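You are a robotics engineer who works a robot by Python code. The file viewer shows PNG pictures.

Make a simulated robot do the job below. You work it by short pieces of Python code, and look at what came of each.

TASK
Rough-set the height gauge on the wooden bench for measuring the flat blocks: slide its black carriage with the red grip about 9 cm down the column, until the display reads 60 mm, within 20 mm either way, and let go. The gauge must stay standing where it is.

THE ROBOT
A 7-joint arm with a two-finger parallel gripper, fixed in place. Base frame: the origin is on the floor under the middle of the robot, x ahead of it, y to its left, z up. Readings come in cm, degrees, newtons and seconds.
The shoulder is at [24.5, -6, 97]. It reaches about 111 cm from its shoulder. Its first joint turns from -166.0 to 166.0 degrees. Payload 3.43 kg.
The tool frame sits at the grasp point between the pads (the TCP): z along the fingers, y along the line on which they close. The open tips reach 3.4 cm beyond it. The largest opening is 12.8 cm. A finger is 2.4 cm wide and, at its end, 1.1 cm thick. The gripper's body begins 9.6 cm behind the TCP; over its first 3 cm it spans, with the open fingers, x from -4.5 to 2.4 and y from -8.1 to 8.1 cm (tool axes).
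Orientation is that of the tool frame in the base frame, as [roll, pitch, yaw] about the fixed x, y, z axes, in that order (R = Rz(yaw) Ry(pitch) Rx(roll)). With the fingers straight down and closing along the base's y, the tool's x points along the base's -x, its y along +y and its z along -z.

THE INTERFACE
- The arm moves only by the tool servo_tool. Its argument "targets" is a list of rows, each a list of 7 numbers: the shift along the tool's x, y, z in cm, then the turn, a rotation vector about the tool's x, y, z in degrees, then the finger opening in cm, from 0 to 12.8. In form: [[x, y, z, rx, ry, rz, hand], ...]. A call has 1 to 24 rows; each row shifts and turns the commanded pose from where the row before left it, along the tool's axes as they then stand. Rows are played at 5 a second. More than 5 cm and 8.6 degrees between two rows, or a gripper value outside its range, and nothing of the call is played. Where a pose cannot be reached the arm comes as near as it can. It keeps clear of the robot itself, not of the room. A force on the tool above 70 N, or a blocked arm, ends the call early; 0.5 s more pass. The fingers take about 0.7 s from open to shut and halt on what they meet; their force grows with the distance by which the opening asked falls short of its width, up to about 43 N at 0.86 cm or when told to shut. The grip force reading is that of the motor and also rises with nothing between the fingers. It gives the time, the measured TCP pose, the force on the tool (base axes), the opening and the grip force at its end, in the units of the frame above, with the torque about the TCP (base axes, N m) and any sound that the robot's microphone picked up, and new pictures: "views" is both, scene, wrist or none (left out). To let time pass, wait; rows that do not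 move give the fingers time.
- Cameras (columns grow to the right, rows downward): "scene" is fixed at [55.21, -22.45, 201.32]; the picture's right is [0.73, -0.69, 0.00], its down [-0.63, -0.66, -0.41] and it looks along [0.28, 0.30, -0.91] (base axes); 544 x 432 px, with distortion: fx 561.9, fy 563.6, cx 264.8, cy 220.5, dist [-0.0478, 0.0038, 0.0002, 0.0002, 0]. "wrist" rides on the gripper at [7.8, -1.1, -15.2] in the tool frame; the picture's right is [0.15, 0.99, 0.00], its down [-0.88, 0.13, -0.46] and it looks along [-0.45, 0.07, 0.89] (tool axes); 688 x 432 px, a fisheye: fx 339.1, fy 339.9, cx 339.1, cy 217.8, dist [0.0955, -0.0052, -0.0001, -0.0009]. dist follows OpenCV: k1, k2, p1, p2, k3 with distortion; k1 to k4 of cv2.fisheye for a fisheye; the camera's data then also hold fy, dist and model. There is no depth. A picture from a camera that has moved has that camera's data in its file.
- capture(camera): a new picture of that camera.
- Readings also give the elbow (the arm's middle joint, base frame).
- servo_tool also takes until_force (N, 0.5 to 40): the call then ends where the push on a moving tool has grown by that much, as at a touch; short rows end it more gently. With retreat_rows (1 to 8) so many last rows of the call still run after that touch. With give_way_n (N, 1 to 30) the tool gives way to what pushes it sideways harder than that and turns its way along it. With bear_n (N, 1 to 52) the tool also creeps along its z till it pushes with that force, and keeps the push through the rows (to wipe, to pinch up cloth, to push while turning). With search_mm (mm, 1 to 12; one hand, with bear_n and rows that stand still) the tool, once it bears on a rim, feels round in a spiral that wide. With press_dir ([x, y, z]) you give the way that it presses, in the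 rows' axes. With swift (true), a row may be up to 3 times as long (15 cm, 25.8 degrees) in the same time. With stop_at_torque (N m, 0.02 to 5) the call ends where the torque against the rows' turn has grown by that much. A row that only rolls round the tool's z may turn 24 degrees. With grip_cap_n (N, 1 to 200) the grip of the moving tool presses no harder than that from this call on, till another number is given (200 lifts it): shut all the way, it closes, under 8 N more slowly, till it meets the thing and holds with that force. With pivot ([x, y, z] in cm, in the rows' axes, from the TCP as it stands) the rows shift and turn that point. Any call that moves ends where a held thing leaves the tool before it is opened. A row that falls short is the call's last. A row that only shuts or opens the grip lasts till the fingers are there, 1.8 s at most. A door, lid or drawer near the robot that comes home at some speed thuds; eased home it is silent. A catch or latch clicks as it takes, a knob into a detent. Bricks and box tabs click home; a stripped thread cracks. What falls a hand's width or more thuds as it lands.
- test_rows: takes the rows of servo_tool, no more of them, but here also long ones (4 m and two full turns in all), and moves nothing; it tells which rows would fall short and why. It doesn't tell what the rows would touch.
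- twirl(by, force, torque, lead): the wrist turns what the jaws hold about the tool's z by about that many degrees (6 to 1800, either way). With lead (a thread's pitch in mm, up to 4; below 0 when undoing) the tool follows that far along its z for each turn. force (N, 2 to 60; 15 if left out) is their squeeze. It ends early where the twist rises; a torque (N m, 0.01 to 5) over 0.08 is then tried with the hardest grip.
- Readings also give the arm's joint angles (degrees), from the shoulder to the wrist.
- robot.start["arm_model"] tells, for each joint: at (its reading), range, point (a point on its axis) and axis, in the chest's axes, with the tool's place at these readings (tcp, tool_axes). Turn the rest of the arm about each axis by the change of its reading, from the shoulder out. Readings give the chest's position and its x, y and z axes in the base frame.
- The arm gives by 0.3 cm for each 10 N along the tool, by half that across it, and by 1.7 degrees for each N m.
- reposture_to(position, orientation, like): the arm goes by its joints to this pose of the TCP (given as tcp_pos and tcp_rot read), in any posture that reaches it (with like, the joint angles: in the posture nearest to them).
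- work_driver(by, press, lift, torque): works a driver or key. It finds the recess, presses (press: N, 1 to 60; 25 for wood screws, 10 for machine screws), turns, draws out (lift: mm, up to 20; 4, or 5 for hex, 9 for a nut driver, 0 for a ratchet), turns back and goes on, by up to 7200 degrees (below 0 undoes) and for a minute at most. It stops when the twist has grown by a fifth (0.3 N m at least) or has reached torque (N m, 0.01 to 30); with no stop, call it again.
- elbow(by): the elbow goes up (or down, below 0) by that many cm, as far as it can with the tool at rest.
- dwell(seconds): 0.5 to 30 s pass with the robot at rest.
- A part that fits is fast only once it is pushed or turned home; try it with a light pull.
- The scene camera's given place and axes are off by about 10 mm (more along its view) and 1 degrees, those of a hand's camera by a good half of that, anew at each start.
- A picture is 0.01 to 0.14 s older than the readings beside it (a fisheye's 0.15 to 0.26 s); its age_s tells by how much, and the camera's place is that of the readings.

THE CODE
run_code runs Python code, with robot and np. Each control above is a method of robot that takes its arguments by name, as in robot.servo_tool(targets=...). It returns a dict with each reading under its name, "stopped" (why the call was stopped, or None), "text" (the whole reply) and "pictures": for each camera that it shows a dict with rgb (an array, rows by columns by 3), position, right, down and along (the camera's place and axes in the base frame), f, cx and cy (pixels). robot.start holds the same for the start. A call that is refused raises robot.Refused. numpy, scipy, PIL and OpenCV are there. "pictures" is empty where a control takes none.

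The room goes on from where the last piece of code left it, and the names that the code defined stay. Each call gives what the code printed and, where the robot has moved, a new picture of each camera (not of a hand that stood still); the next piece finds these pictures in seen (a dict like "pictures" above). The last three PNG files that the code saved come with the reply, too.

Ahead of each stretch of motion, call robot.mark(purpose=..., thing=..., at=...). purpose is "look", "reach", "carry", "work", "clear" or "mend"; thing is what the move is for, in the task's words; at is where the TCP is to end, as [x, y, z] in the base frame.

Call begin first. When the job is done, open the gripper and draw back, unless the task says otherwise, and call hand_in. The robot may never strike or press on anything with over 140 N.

Request:
begin()

```text
The code runs in /workdir/runs/start0.
time_s: 0.0
tcp_pos: [46.24, -34.74, 138.2]
tcp_rot: [180.0, 0.1, 180.0]
ft_force: [0.2, 0.4, 0.7]
torque: [0.01, 0.02, 0.03]
opening: 12.79
grasp_force: 0.3
joint angles: [43.0, -5.3, -11.1, 69.7, -0.9, 115.0, -53.3]
elbow: [24.09, -6.59, 142.33]
chest position: [25.78, 0.11, 96.64]
chest axes: [[0.9999, -0.0001, -0.0137], [0.0001, 1.0, 0.0], [0.0137, 0.0, 0.9999]]
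at 0 s; pictures: scene, wrist
```

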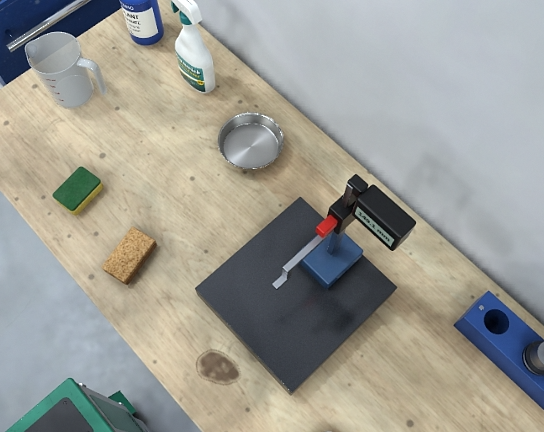

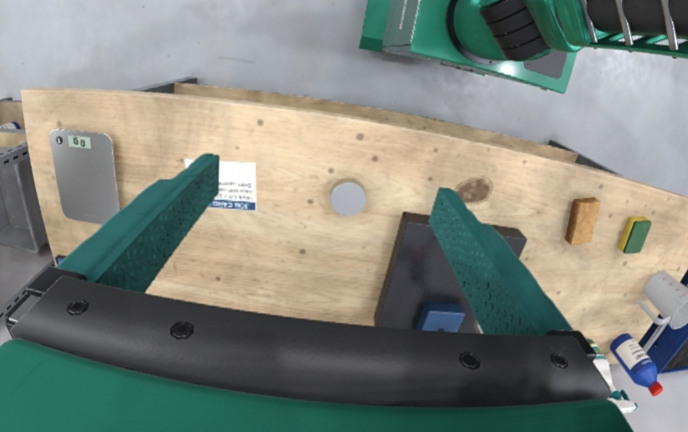

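```python
from PIL import Image
import cv2
print(robot.start.keys())
print(robot.start['arm_model'])
P=robot.start['pictures']
for k,v in P.items():
    print(k,{a:b for a,b in v.items() if a!='rgb'})
s=P['scene']['rgb']
Image.fromarray(s[150:330,250:450]).resize((1200,1080),Image.BICUBIC).save('a.png')
Image.fromarray(P['wrist']['rgb']).resize((1376,864),Image.BICUBIC).save('b.png')
```

```text
dict_keys(['stopped', 'text', 'time_s', 'tcp_pos', 'tcp_rot', 'ft_force', 'torque', 'opening', 'grasp_force', 'joint angles', 'elbow', 'chest position', 'chest axes', 'pictures', 'arm_model'])
{'at': [43.0, -5.25, -11.14, 69.69, -0.92, 115.0, -53.28], 'range': [[-164.0, 164.0], [-84.0, 118.0], [-147.0, 147.0], [2.0, 147.0], [-84.0, 84.0], [-115.0, 115.0], [-172.0, 172.0]], 'point': [[-1.12, -6.0, -14.65], [-1.33, -6.0, 0.35], [-2.43, -5.14, 13.95], [-2.59, -6.49, 46.09], [12.71, -28.48, 63.71], [17.28, -34.75, 67.48], [17.47, -34.75, 60.49]], 'axis': [[0.0137, 0.0, -0.9999], [0.682, 0.7313, 0.0093], [-0.0806, 0.0625, 0.9948], [0.8096, 0.5863, 0.0287], [0.2774, -0.3389, -0.899], [0.8012, 0.5981, 0.0217], [0.0273, -0.0003, -0.9996]], 'slides': [False, False, False, False, False, False, False], 'tcp': [17.97, -34.75, 42.39], 'tool_axes': [[-0.9996, -0.0002, -0.0273], [-0.0002, 1.0, -0.0003], [0.0273, -0.0003, -0.9996]]}
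scene {'position': array([ 55.21, -22.45, 201.32]), 'right': array([ 0.7284, -0.6851,  0.    ]), 'down': array([-0.6253, -0.6648, -0.4086]), 'along': array([ 0.2799,  0.2976, -0.9127]), 'f': 561.9, 'cx': 264.8, 'cy': 220.5, 'fy': 563.6, 'dist': array([-0.0478,  0.0038,  0.0002,  0.0002,  0.    ]), 'model': 'radial', 'age_s': 0.112}
wrist {'position': array([ 38.48, -35.97, 153.31]), 'right': array([-1.462e-01,  9.892e-01,  4.000e-04]), 'down': array([0.8809, 0.13  , 0.455 ]), 'along': array([ 0.4501,  0.0669, -0.8904]), 'f': 339.1, 'cx': 339.1, 'cy': 217.8, 'fy': 339.9, 'dist': array([ 0.0955, -0.0052, -0.0001, -0.0009]), 'model': 'fisheye', 'age_s': 0.238}
at 0 s; pictures: a.png, b.png
```

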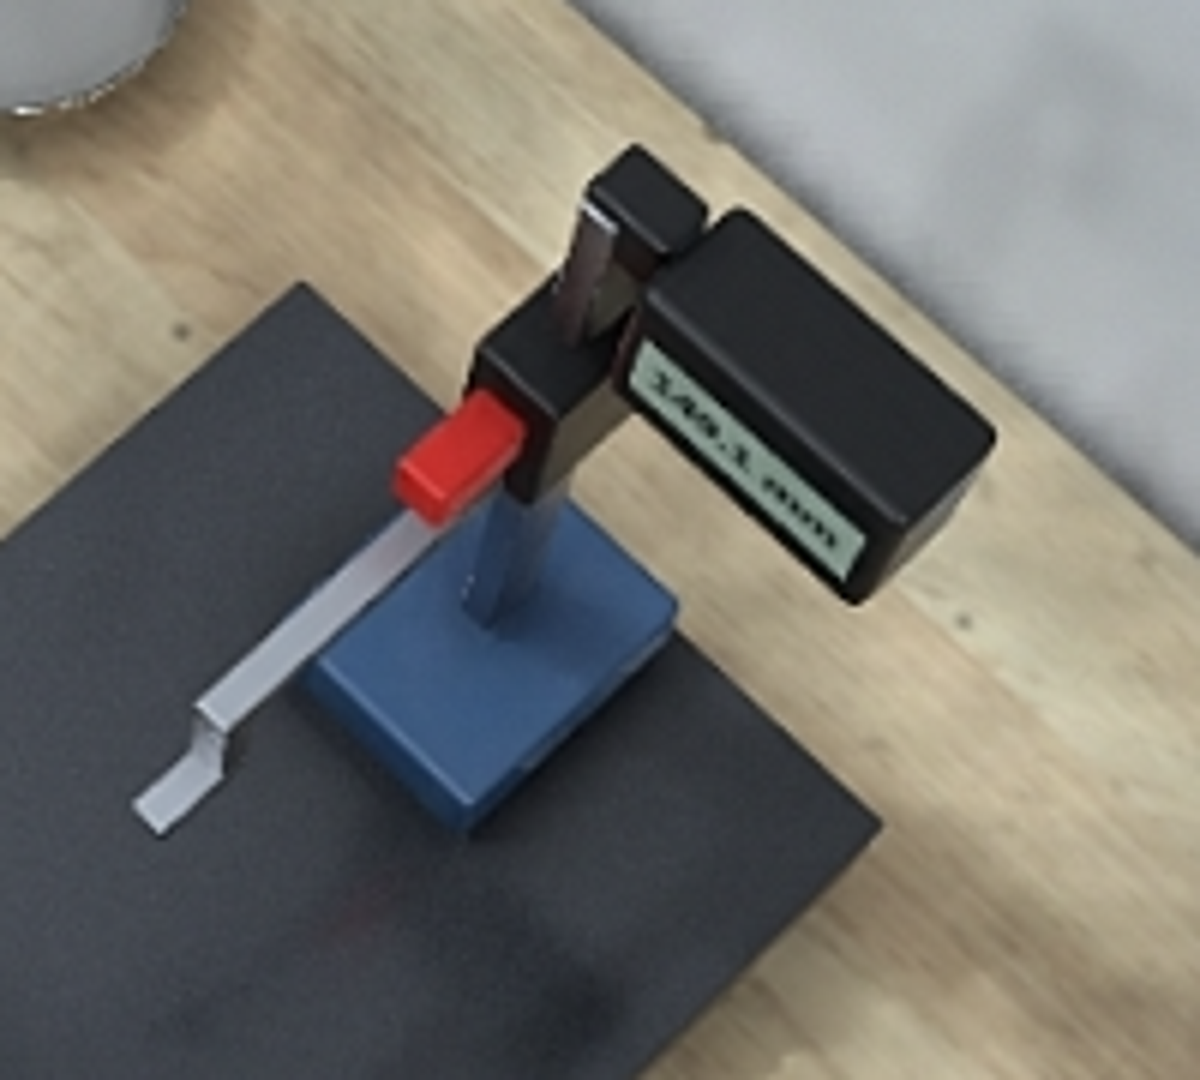

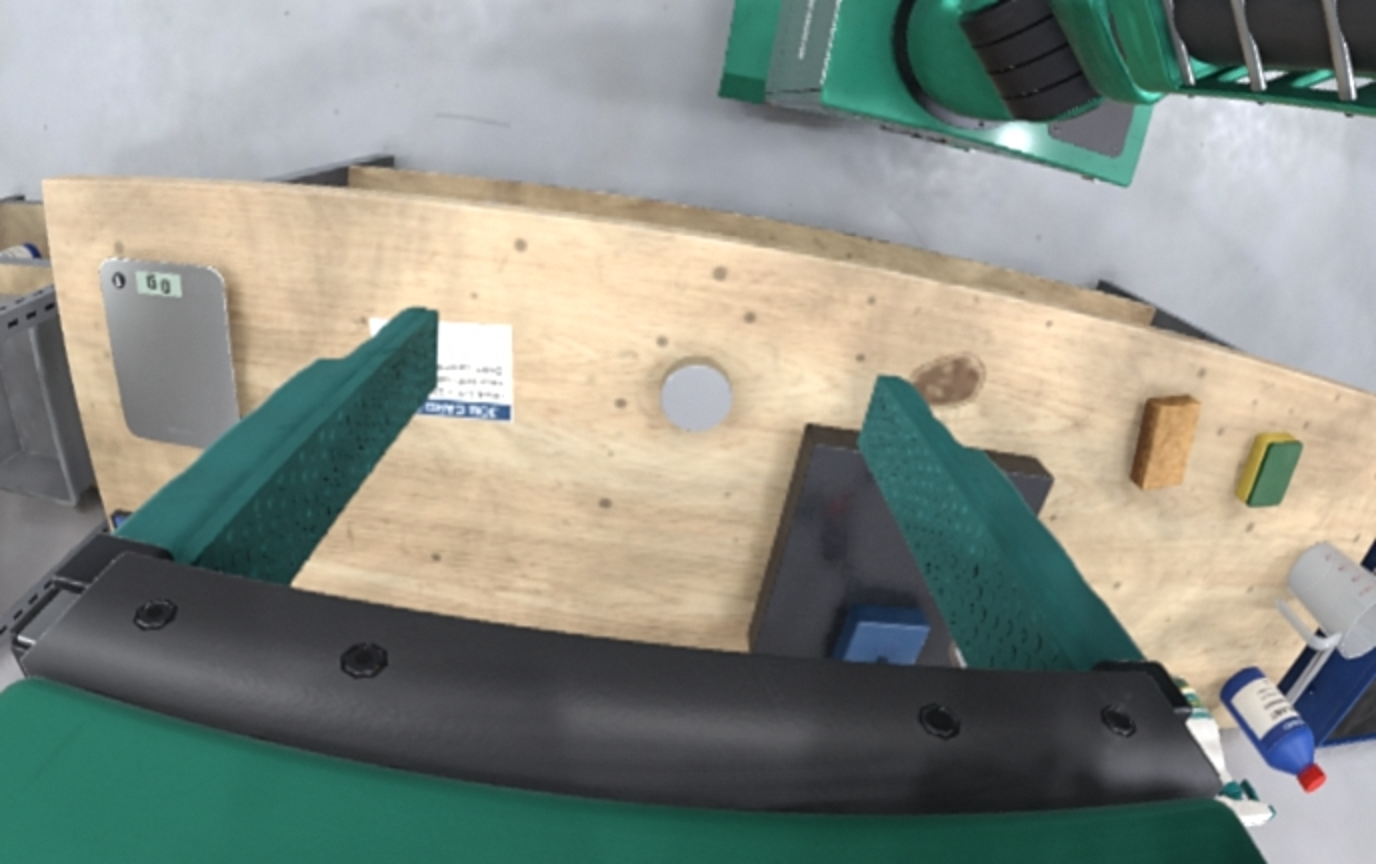

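```python
from scipy.spatial.transform import Rotation as Rot
def ray(c,u,v):
    K=np.array([[c['f'],0,c['cx']],[0,c['fy'],c['cy']],[0,0,1]])
    p=np.array([[[u,v]]],float)
    if c['model']=='fisheye': q=cv2.fisheye.undistortPoints(p,K,np.array(c['dist']))[0,0]
    else: q=cv2.undistortPoints(p,K,np.array(c['dist']))[0,0]
    d=q[0]*np.array(c['right'])+q[1]*np.array(c['down'])+np.array(c['along'])
    return np.array(c['position'],float),d/np.linalg.norm(d)
def proj(c,X):
    K=np.array([[c['f'],0,c['cx']],[0,c['fy'],c['cy']],[0,0,1]])
    X=np.atleast_2d(np.array(X,float))-c['position']
    Y=X@np.array([c['right'],c['down'],c['along']]).T
    if c['model']=='fisheye': return cv2.fisheye.projectPoints(Y[None],np.zeros(3),np.zeros(3),K,np.array(c['dist']))[0][0]
    return cv2.projectPoints(Y,np.zeros(3),np.zeros(3),K,np.array(c['dist']))[0][:,0]
def tri(rs):
    A=sum(np.eye(3)-np.outer(d,d) for o,d in rs); b=sum((np.eye(3)-np.outer(d,d))@o for o,d in rs)
    X=np.linalg.solve(A,b)
    return X.round(2),[round(float(np.linalg.norm(np.cross(X-o,d))),2) for o,d in rs]
def onz(c,u,v,z):
    o,d=ray(c,u,v); return (o+d*(z-o[2])/d[2]).round(2)
S0,W0=P['scene'],P['wrist']
def sa(u,v): return (250+(u+.5)/6-.5,150+(v+.5)/6-.5)
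for n,a,b in [('knot',(217,367),(474,189.5)),('plate near right',(291,389),(406,221)),('plate near left',(195.5,288),(526,238.5)),('sponge',(77,188),(637,236)),('base nr',sa(468,803),(429,310)),('base nl',sa(320,657),(464,312))]:
    print(n,tri([ray(S0,*a),ray(W0,*b)]))
Image.fromarray(W0['rgb'][190:350,360:540]).resize((1080,960),Image.BICUBIC).save('a.png')
Image.fromarray(S0['rgb'][170:410,180:420]).resize((1200,1200),Image.BICUBIC).save('b.png')
Image.fromarray(W0['rgb'][150:220,175:270][::-1,::-1]).resize((950,700),Image.BICUBIC).save('c.png')
```

```text
knot (array([61.51, -1.61, 84.78]), [0.08, 0.08])
plate near right (array([ 69.39, -15.94,  88.61]), [0.8, 0.8])
plate near left (array([68.52, 11.91, 91.56]), [0.25, 0.25])
sponge (array([64.09, 48.26, 90.38]), [0.03, 0.03])
base nr (array([87.76, -6.95, 95.66]), [0.79, 0.79])
base nl (array([86.99,  0.41, 96.88]), [0.05, 0.05])
at 0 s; pictures: a.png, b.png, c.png
```

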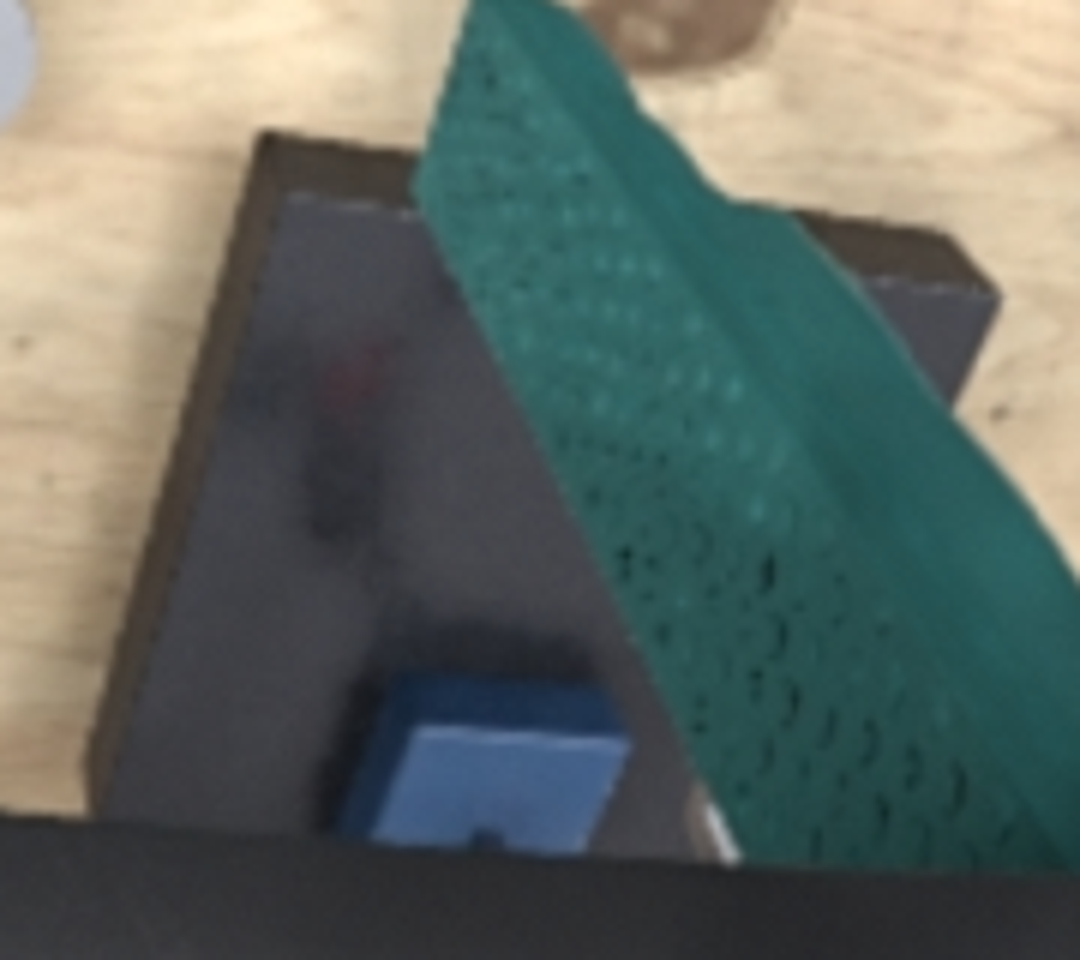

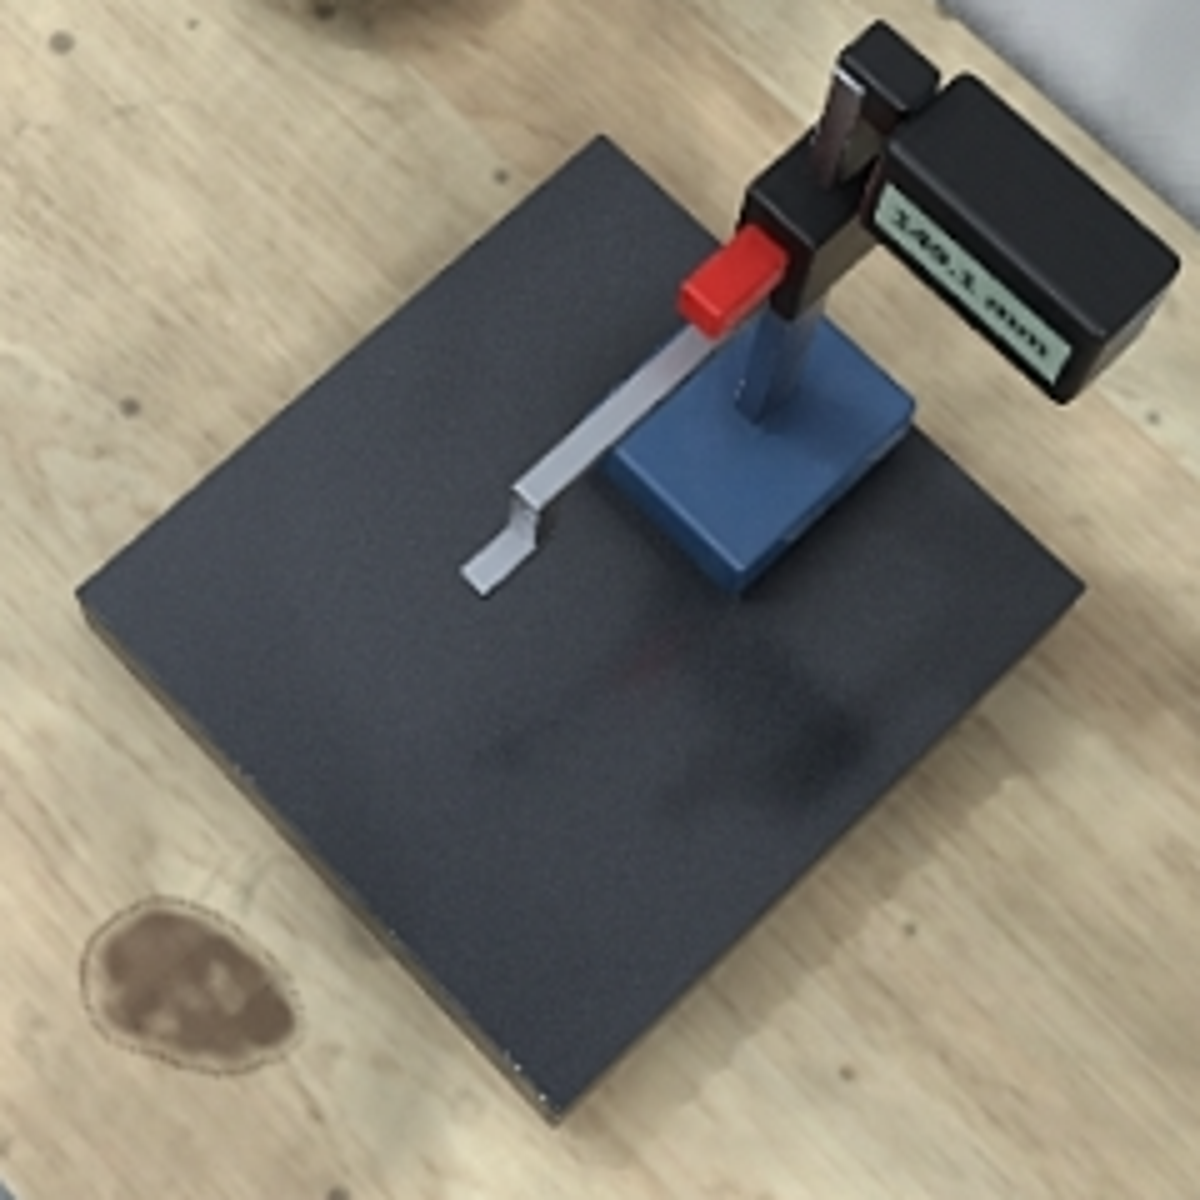

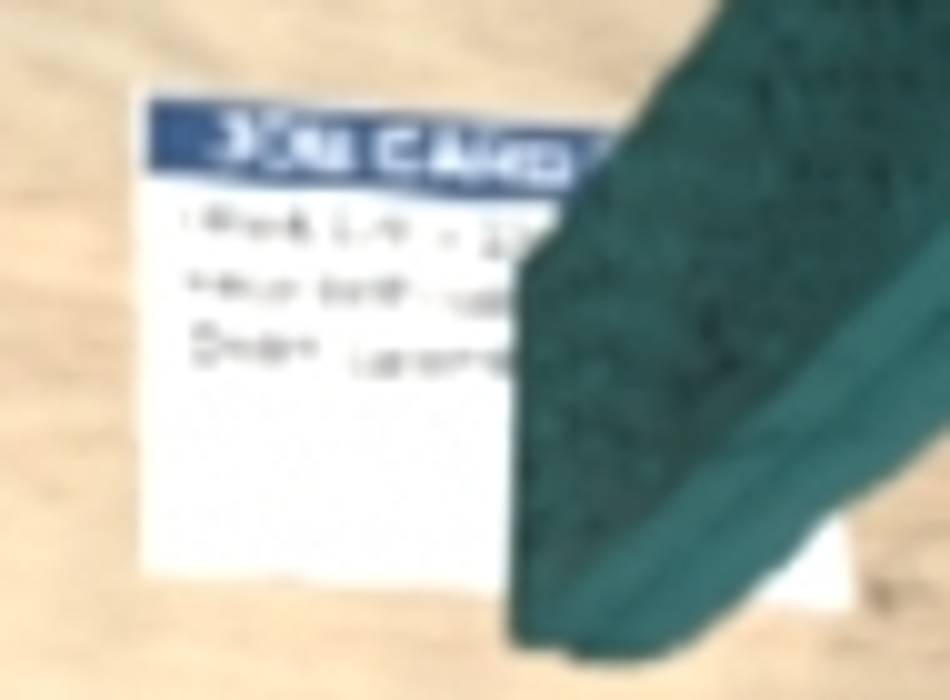

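```python
def sb(u,v): return (180+(u+.5)/5-.5,170+(v+.5)/5-.5)
def wa(u,v): return (360+(u+.5)/6-.5,190+(v+.5)/6-.5)
for n,a,b in [('plate near right',sb(555,1113),wa(283,195)),('plate near left',sb(78,594),wa(1001,293)),('base nr',sa(468,803),wa(415,727)),('base nl',sa(318,657),wa(630,742))]:
    print(n,tri([ray(S0,*a),ray(W0,*b)]))
for z in (91,):
    print([onz(S0,*sb(*p),z) for p in [(555,1113),(78,594),(602,133),(1086,587)]])
B=np.array([onz(S0,*sa(*p),95) for p in [(468,806),(315,657),(680,603)]]);print(B)
ax=B[2]-B[0]; ax/=np.linalg.norm(ax); print(np.degrees(np.arctan2(ax[1],ax[0])))
n=np.array([-ax[1],ax[0],0]); mid=(B[0]+B[1])/2
def onp(c,u,v,off=0):
    o,d=ray(c,u,v); return (o+d*((mid-o)@n+off)/(d@n)).round(2)
for nm,p in [('tip',(146,818)),('arm end',(210,715)),('red front top',(418,477)),('red back top',(503,408)),('red front bot',(413,510)),('carr top front',(515,380)),('cap front',(628,220)),('cap back',(672,178)),('col foot front',(478,615))]:
    print(nm,onp(S0,*sa(*p)))
print(onz(S0,*sa(146,818),106.2))
print(onz(S0,*sa(210,715),110),onz(S0,*sa(420,525),110))
print([onz(S0,*sa(*p),116) for p in [(397,460),(440,497),(525,428),(482,389)]])
print([onz(S0,*sa(*p),120) for p in [(648,290),(897,522),(997,435),(740,207)]])
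```

```text
plate near right (array([ 68.64, -16.4 ,  90.7 ]), [0.74, 0.74])
plate near left (array([68.38, 11.82, 91.78]), [0.24, 0.24])
base nr (array([87.69, -7.05, 95.98]), [0.84, 0.84])
base nl (array([86.75,  0.29, 97.56]), [0.02, 0.02])
[array([ 68.2 , -15.79,  91.  ]), array([68.3 , 12.23, 91.  ]), array([98.66, 12.47, 91.  ]), array([ 98.55, -15.85,  91.  ])]
[[87.47 -6.25 95.  ]
 [87.47  0.9  95.  ]
 [97.82 -6.19 95.  ]]
0.33214572574692397
tip [ 75.84  -2.74 110.9 ]
arm end [ 78.16  -2.73 115.01]
red front top [ 85.7   -2.69 119.16]
red back top [ 89.09  -2.67 118.43]
red front bot [ 85.81  -2.68 116.7 ]
carr top front [ 89.32  -2.66 119.88]
cap front [ 92.78  -2.64 124.48]
cap back [ 94.42  -2.63 124.65]
col foot front [90.99 -2.65 99.38]
[ 76.92  -1.72 106.2 ]
[ 79.49  -1.58 110.  ] [ 88.05  -1.59 110.  ]
[array([ 86.81,  -1.17, 116.  ]), array([ 86.88,  -2.76, 116.  ]), array([ 90.09,  -2.93, 116.  ]), array([ 90.07,  -1.28, 116.  ])]
[array([ 93.81,  -3.31, 120.  ]), array([ 93.61, -12.38, 120.  ]), array([ 97.43, -12.57, 120.  ]), array([ 97.49,  -3.31, 120.  ])]
at 0 s; pictures: none, as the robot has not moved
```

```python
def Rtilt(th,yaw=0):
    t=np.radians(th); z=np.array([np.cos(t),0,-np.sin(t)]); y=np.array([0,1.,0])
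    return Rot.from_euler('z',yaw,degrees=True)*Rot.from_matrix(np.array([np.cross(y,z),y,z]).T)
def pose(r): return np.array(r['tcp_pos'],float),Rot.from_euler('xyz',r['tcp_rot'],degrees=True)
def rows_from(poses,hands):
    out=[]
    for (p0,R0),(p1,R1),h in zip(poses[:-1],poses[1:],hands):
        out.append([*R0.inv().apply(p1-p0),*np.degrees((R0.inv()*R1).as_rotvec()),h])
    return [[float(x) for x in r] for r in out]
def line(a,b,n,h0,h1):
    t=np.linspace(0,1,n+1); s=t*t*(3-2*t)
    rv=(a[1].inv()*b[1]).as_rotvec()
    ps=[(a[0]+(b[0]-a[0])*k,a[1]*Rot.from_rotvec(rv*k)) for k in s]
    return rows_from(ps,[h0+(h1-h0)*k for k in s[1:]])
cur=pose(robot.start)
pre=(np.array([78.0,-2.2,125.0]),Rtilt(45))
rows=line(cur,pre,17,12.79,6.0)
print(np.round(rows,2))
print(robot.test_rows(targets=rows+[[0,0,12,0,0,0,6],[6.4,0,6.4,0,0,0,6],[0,0,-12,0,0,0,6]])['text'])
```

```text
[[-0.32  0.32  0.13  0.   -0.45 -0.   12.72]
 [-0.89  0.92  0.38  0.   -1.27 -0.   12.53]
 [-1.38  1.44  0.63  0.   -1.98 -0.   12.23]
 [-1.78  1.87  0.88  0.   -2.59 -0.   11.84]
 [-2.06  2.23  1.14  0.   -3.08 -0.   11.37]
 [-2.25  2.51  1.41  0.   -3.46 -0.   10.85]
 [-2.33  2.71  1.66  0.   -3.74 -0.   10.28]
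 [-2.32  2.83  1.89  0.   -3.9  -0.    9.69]
 [-2.21  2.87  2.07  0.   -3.96 -0.    9.1 ]
 [-2.03  2.83  2.19  0.   -3.9  -0.    8.51]
 [-1.8   2.71  2.23  0.   -3.74 -0.    7.94]
 [-1.53  2.51  2.17  0.   -3.46 -0.    7.42]
 [-1.24  2.23  2.01  0.   -3.08 -0.    6.95]
 [-0.95  1.87  1.74  0.   -2.59 -0.    6.56]
 [-0.67  1.44  1.36  0.   -1.98 -0.    6.26]
 [-0.4   0.92  0.89  0.   -1.27 -0.    6.07]
 [-0.13  0.32  0.32  0.   -0.45 -0.    6.  ]]
every row is in reach
at 0 s; pictures: scene, wrist
```

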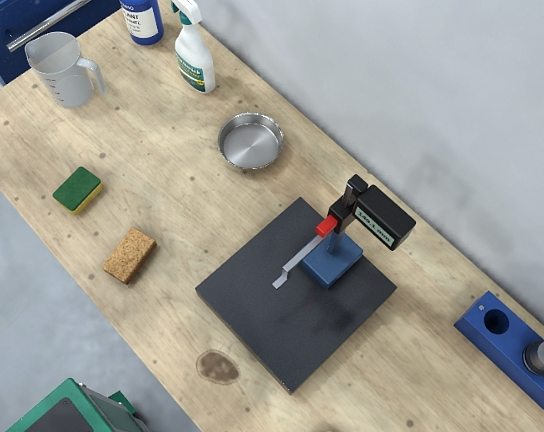

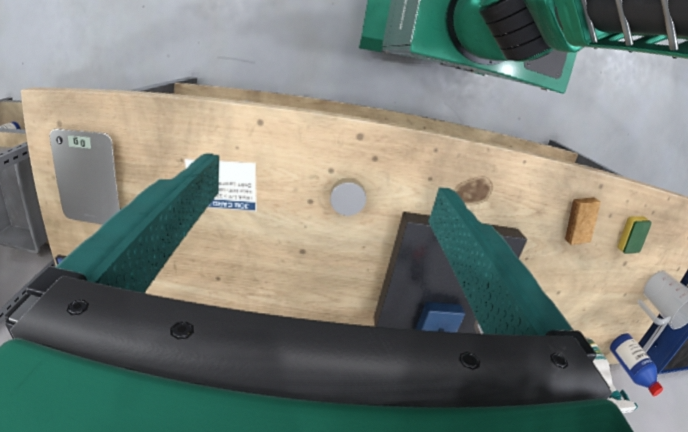

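```python
robot.mark(purpose="reach",thing="red grip of the height gauge's carriage",at=[86.5,-2.0,117.0])
r=robot.servo_tool(targets=rows,views="none"); print(r['text'])
cmd=pre
W1=robot.capture(camera='wrist')['pictures']['wrist']; S1=robot.capture(camera='scene')['pictures']['scene']
r1=r
Image.fromarray(W1['rgb'][0:300,180:480]).resize((1200,1200),Image.BICUBIC).save('a.png')
Image.fromarray(S1['rgb'][170:410,180:420]).resize((1200,1200),Image.BICUBIC).save('b.png')
```

```text
time_s: 5.0
tcp_pos: [77.86, -2.19, 125.05]
tcp_rot: [-179.9, 45.1, -179.9]
ft_force: [0.2, -1.2, 0.2]
torque: [-0.01, 0.01, 0.03]
opening: 6.01
grasp_force: 0.0
joint angles: [-56.2, -16.7, -30.8, 106.7, 32.3, 38.1, -8.4]
elbow: [21.01, -15.03, 141.51]
joints allow a turn about the tool's z of: [190.0, -170.0]
chest position: [25.79, 0.11, 96.64]
chest axes: [[0.9999, -0.0001, -0.0137], [0.0001, 1.0, 0.0], [0.0137, 0.0, 0.9999]]
at 5 s; pictures: scene, wrist, a.png, b.png
```

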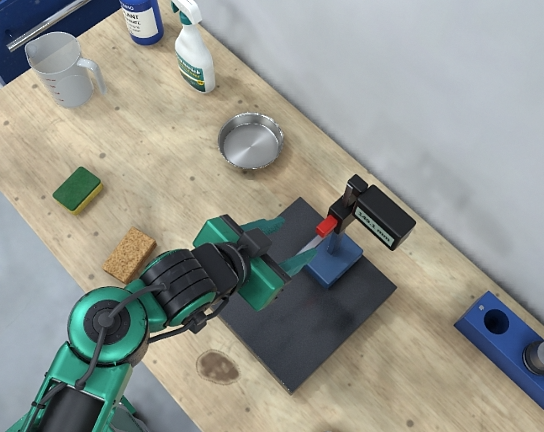

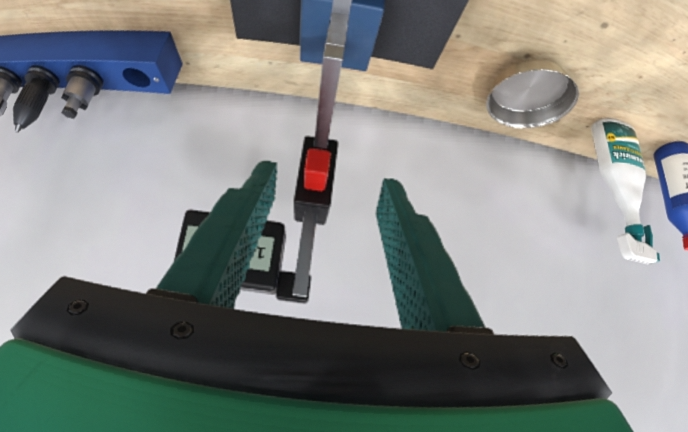

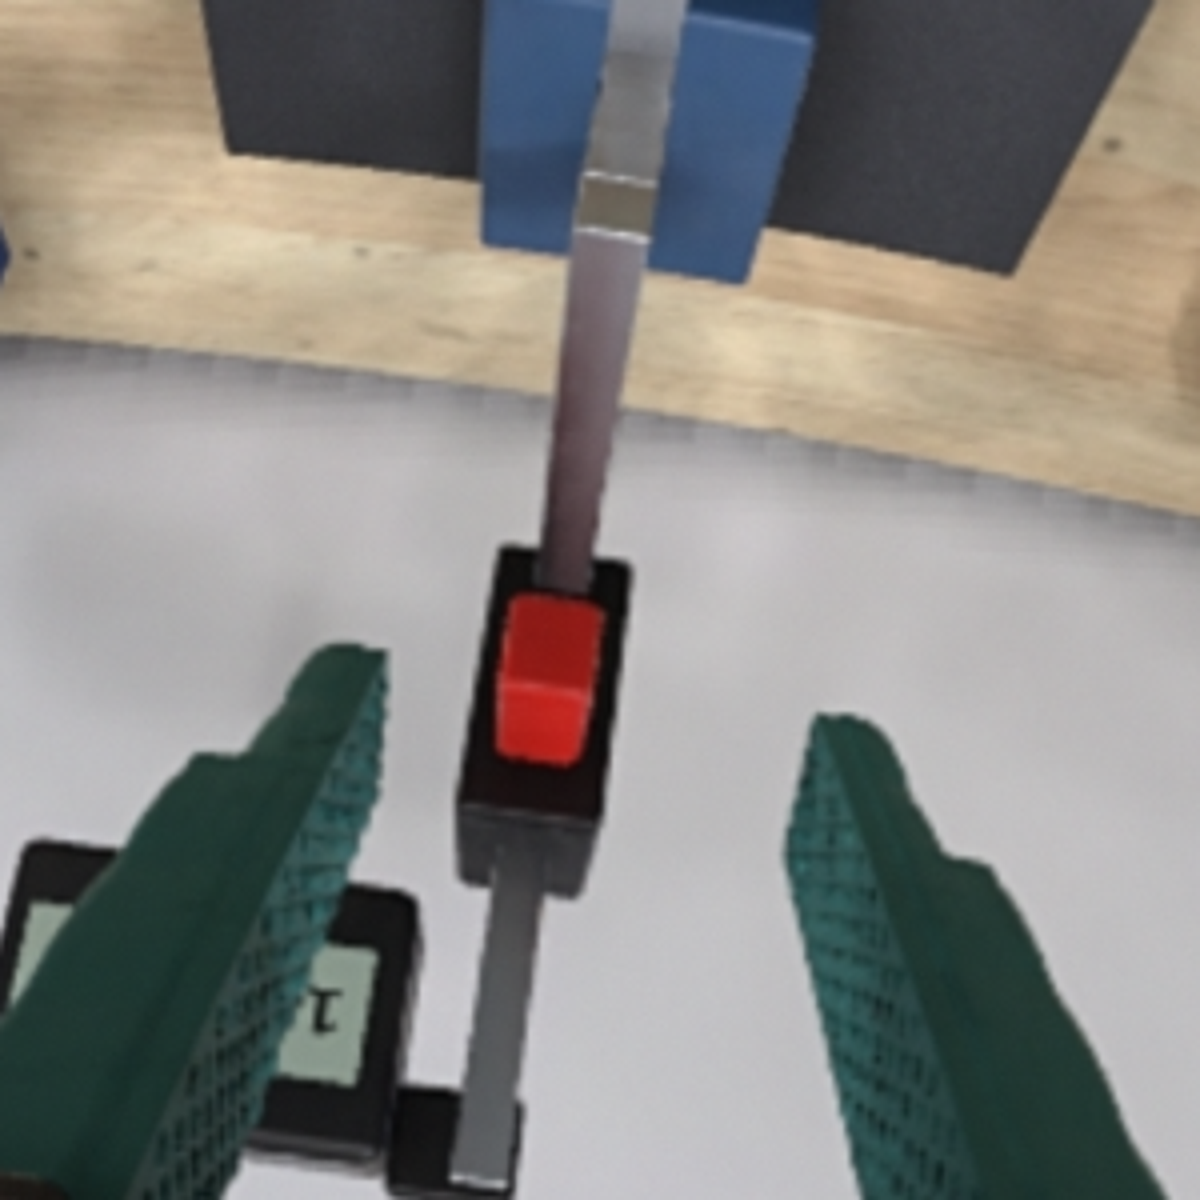

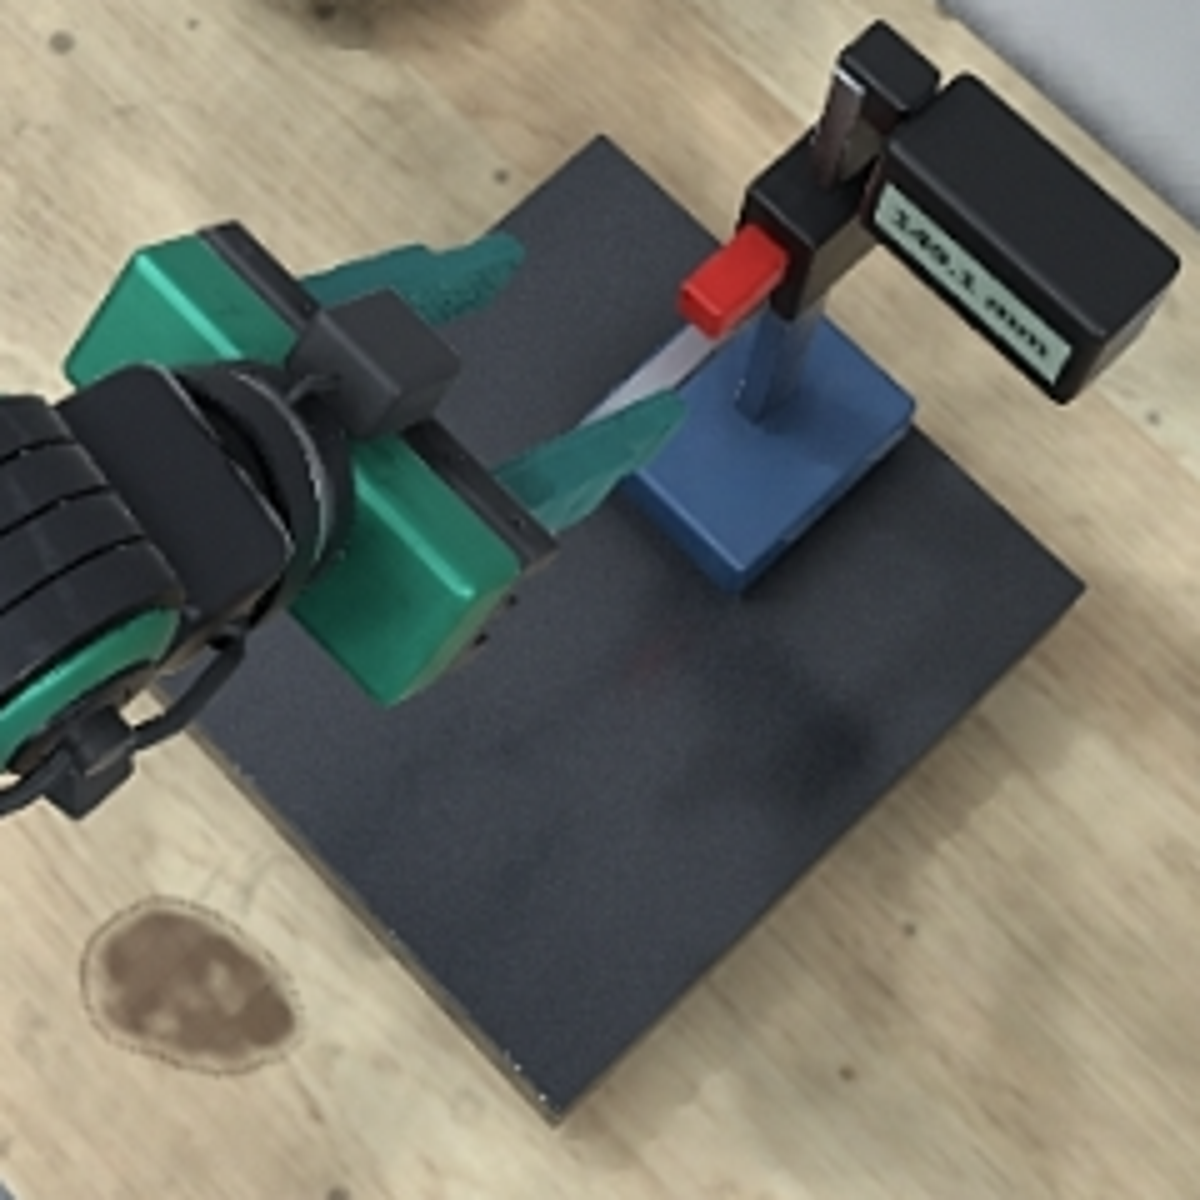

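```python
from scipy.optimize import least_squares
def w1(u,v): return (180+(u+.5)/4-.5,(v+.5)/4-.5)
def w0(u,v): return ((u+.5)/2-.5,(v+.5)/2-.5)
views={'S':(S0,None),'W0':(W0,pose(robot.start)),'W1':(W1,pose(r1))}
obs={
 'knot':{'S':sb(190,985),'W0':w0(948,380)},
 'pnr':{'S':sb(555,1110),'W0':wa(283,195)},
 'pnl':{'S':sb(78,594),'W0':wa(1001,293)},
 'pfr':{'S':sb(1086,587),'W1':w1(227,153)},
 'pfl':{'S':sb(602,133),'W1':w1(1013,275)},
 'dot':{'S':sb(501,177),'W1':w1(1111,145)},
 'dot2':{'S':sb(1153,417),'W1':w1(362,251)},
 'bnr':{'S':sa(468,803),'W0':wa(415,727)},
 'bnl':{'S':sa(318,657),'W0':wa(630,742),'W1':w1(815,40)},
 'bfr':{'S':sa(680,603),'W1':w1(482,243)},
 'armend':{'S':sa(210,716),'W1':w1(612,235)},
 'redft':{'S':sa(419,478),'W1':w1(546,688)},
 'redfb':{'S':sa(413,510),'W1':w1(558,597)},
 'redbt':{'S':sa(503,408),'W1':w1(537,762)},
 'carft':{'S':sa(515,380),'W1':w1(528,812)},
 'coltop':{'S':sa(598,214),'W1':w1(478,1180)},
 'lcd_tl':{'S':sa(646,338),'W1':w1(356,1087)},
 'lcd_bl':{'S':sa(628,381),'W1':w1(379,949)},
}
def adj(name,x):
    c,ps=views[name]; c=dict(c)
    if ps is None: dt=x[0:3]; dR=Rot.from_rotvec(np.radians(x[3:6]))
    else: dt=ps[1].apply(x[6:9]); dR=Rot.from_rotvec(ps[1].apply(np.radians(x[9:12])))
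    c['position']=c['position']+dt
    for k in('right','down','along'): c[k]=dR.apply(c[k])
    return c
def fit(show=True):
    names=list(obs)
    X0=np.array([tri([ray(views[v][0],*p) for v,p in obs[n].items()])[0] for n in names])
    def res(x,det=False):
        cs={v:adj(v,x) for v in views}; e={}
        e['prior']=np.r_[x[0:3]/1.0,x[3:6]/0.8,x[6:9]/0.5,x[9:12]/0.5,(x[12]-0.6)/0.4,(x[13]-3.4)/0.15]
        X=x[14:].reshape(-1,3)
        for n,p in zip(names,X):
            for v,uv in obs[n].items(): e[n+v]=(proj(cs[v],p)[0]-uv)/0.7
        a,zt=x[12:14]
        T=lambda v,p: views[v][1][0]+views[v][1][1].apply(p)
        for i,(v,pv,p,uv,sg) in enumerate([('W1','W1',[a,-3,zt],w1(387,652),1),('W1','W1',[a,3,zt],w1(815,715),1),('W0','W0',[a,-6.4,zt],w0(437,310),1),('W0','W0',[a,6.4,zt],w0(878,376),1),
              ('S','W1',[-a,3.4,zt],sb(513,240),1.5),('S','W1',[-a,-3.4,zt],sb(680,397),1.5)]):
            e['tip%d'%i]=(proj(cs[v],T(pv,p))[0]-uv)/sg
        return e if det else np.concatenate(list(e.values()))
    s=least_squares(res,np.r_[np.zeros(12),0.6,3.4,X0.ravel()],loss='soft_l1')
    sd=np.sqrt(np.diag(np.linalg.inv(s.jac.T@s.jac)))
    print(s.x[:14].round(2))
    for n,a,b,c in zip(names,X0,s.x[14:].reshape(-1,3),sd[14:].reshape(-1,3)): print(n,a,b.round(2),c.round(2))
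    print({k:v.round(1).tolist() for k,v in res(s.x,True).items() if np.abs(v).max()>1})
    return s.x
xs=fit()
```

```text
[-0.21 -0.14  2.07 -0.33  0.35  0.12 -0.13  0.44  0.44 -0.6  -0.21 -0.6
  1.31  3.36]
knot [61.64 -1.6  84.64] [60.36 -2.61 88.92] [0.42 0.43 1.09]
pnr [ 68.75 -16.31  90.45] [ 67.34 -16.64  94.21] [0.41 0.34 0.87]
pnl [68.38 11.82 91.78] [67.14 10.95 94.55] [0.39 0.46 0.99]
pfr [ 96.02 -16.77  95.97] [ 96.75 -16.64  95.15] [0.55 0.37 0.79]
pfl [97.35 10.92 94.32] [96.75 11.03 95.08] [0.73 0.36 0.92]
dot [94.62 14.05 89.2 ] [93.71 13.86 90.58] [0.77 0.48 1.12]
dot2 [105.63 -13.62  91.11] [106.34 -13.35  90.42] [0.75 0.38 0.94]
bnr [87.69 -7.05 95.98] [86.36 -7.12 98.03] [0.45 0.26 0.84]
bnl [87.03  0.67 96.96] [86.51  1.55 97.96] [0.62 0.22 0.87]
bfr [95.9  -7.46 98.82] [96.21 -7.16 98.51] [0.58 0.24 0.75]
armend [ 78.04  -3.15 114.74] [ 77.86  -2.91 114.91] [0.35 0.08 0.53]
redft [ 85.57  -3.23 119.15] [ 85.62  -2.9  119.03] [0.41 0.09 0.39]
redfb [ 85.51  -3.27 117.18] [ 85.54  -2.93 117.09] [0.41 0.09 0.42]
redbt [ 88.57  -3.33 119.45] [ 88.71  -2.92 119.3 ] [0.45 0.1  0.38]
carft [ 88.95  -3.31 120.48] [ 89.11  -2.93 120.3 ] [0.44 0.09 0.36]
coltop [ 90.51  -3.41 128.11] [ 90.83  -2.96 127.88] [0.45 0.09 0.25]
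lcd_tl [ 89.55  -6.14 126.63] [ 89.9   -5.7  126.39] [0.44 0.11 0.27]
lcd_bl [ 89.65  -6.06 123.7 ] [ 89.96  -5.66 123.46] [0.44 0.11 0.31]
{'prior': [-0.2, -0.1, 2.1, -0.4, 0.4, 0.2, -0.3, 0.9, 0.9, -1.2, -0.4, -1.2, 1.8, -0.3], 'knotS': [-1.6, 0.0], 'knotW0': [-1.1, 0.6], 'pnrS': [1.1, 0.1], 'pnrW0': [1.1, -0.3], 'bnlS': [-7.2, -9.2], 'tip1': [-2.2, -0.7], 'tip2': [2.0, 1.2], 'tip3': [1.3, 0.0]}
at 5 s; pictures: none, as the robot has not moved
```

```python
del obs['bnl']['S']
xs=fit()
```

```text
[-0.19 -0.03  2.39 -0.5   0.37  0.21 -0.06  0.46  0.42 -0.53 -0.29 -0.6
  1.34  3.36]
knot [61.64 -1.6  84.64] [60.29 -2.81 89.2 ] [0.41 0.43 1.07]
pnr [ 68.75 -16.31  90.45] [ 67.28 -16.79  94.41] [0.39 0.33 0.83]
pnl [68.38 11.82 91.78] [67.07 10.79 94.71] [0.38 0.46 0.97]
pfr [ 96.02 -16.77  95.97] [ 96.91 -16.76  94.99] [0.54 0.37 0.78]
pfl [97.35 10.92 94.32] [96.78 10.99 95.05] [0.72 0.36 0.9 ]
dot [94.62 14.05 89.2 ] [93.69 13.79 90.61] [0.75 0.47 1.1 ]
dot2 [105.63 -13.62  91.11] [106.51 -13.45  90.29] [0.73 0.38 0.92]
bnr [87.69 -7.05 95.98] [86.35 -7.22 98.11] [0.44 0.26 0.82]
bnl [87.53  1.01 96.42] [86.45  1.57 98.03] [0.57 0.2  0.82]
bfr [95.9  -7.46 98.82] [96.33 -7.22 98.38] [0.56 0.24 0.74]
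armend [ 78.04  -3.15 114.74] [ 77.93  -2.91 114.79] [0.35 0.08 0.52]
redft [ 85.57  -3.23 119.15] [ 85.7   -2.91 118.97] [0.41 0.09 0.38]
redfb [ 85.51  -3.27 117.18] [ 85.62  -2.94 117.02] [0.4  0.09 0.41]
redbt [ 88.57  -3.33 119.45] [ 88.79  -2.93 119.25] [0.44 0.1  0.37]
carft [ 88.95  -3.31 120.48] [ 89.19  -2.94 120.25] [0.44 0.09 0.35]
coltop [ 90.51  -3.41 128.11] [ 90.91  -2.96 127.87] [0.45 0.09 0.25]
lcd_tl [ 89.55  -6.14 126.63] [ 89.99  -5.71 126.38] [0.43 0.12 0.26]
lcd_bl [ 89.65  -6.06 123.7 ] [ 90.05  -5.67 123.43] [0.43 0.12 0.3 ]
{'prior': [-0.2, -0.0, 2.4, -0.6, 0.5, 0.3, -0.1, 0.9, 0.8, -1.1, -0.6, -1.2, 1.9, -0.3], 'knotS': [-1.8, 0.0], 'knotW0': [-1.2, 0.6], 'tip1': [-2.3, -0.7], 'tip2': [2.1, 1.2], 'tip3': [1.2, 0.0], 'tip5': [-1.0, -0.4]}
at 5 s; pictures: none, as the robot has not moved
```

```python
g=(np.array([85.25,-2.92,119.4]),Rtilt(45))
robot.mark(purpose="reach",thing="red grip of the height gauge's carriage",at=g[0].tolist())
r=robot.servo_tool(targets=line(pose(r1),g,8,6.0,4.6),views="none"); print(r['text']); r2=r
W2=robot.capture(camera='wrist')['pictures']['wrist']; S2=robot.capture(camera='scene')['pictures']['scene']
Image.fromarray(W2['rgb'][0:300,180:480]).resize((1200,1200),Image.BICUBIC).save('a.png')
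Image.fromarray(S2['rgb'][150:330,250:450]).resize((1200,1080),Image.BICUBIC).save('b.png')
```

```text
time_s: 7.3
tcp_pos: [85.32, -2.97, 119.39]
tcp_rot: [180.0, 44.6, 179.8]
ft_force: [0.7, 0.2, 0.1]
torque: [-0.04, 0.04, 0.01]
opening: 4.51
grasp_force: 0.0
joint angles: [-56.2, -5.8, -45.3, 106.2, 12.6, 31.9, -1.8]
elbow: [25.88, -8.68, 142.43]
joints allow a turn about the tool's z of: [170.0, -170.0]
chest position: [25.79, 0.12, 96.63]
chest axes: [[0.9999, -0.0001, -0.0137], [0.0001, 1.0, 0.0], [0.0137, 0.0, 0.9999]]
at 7 s; pictures: scene, wrist, a.png, b.png
```

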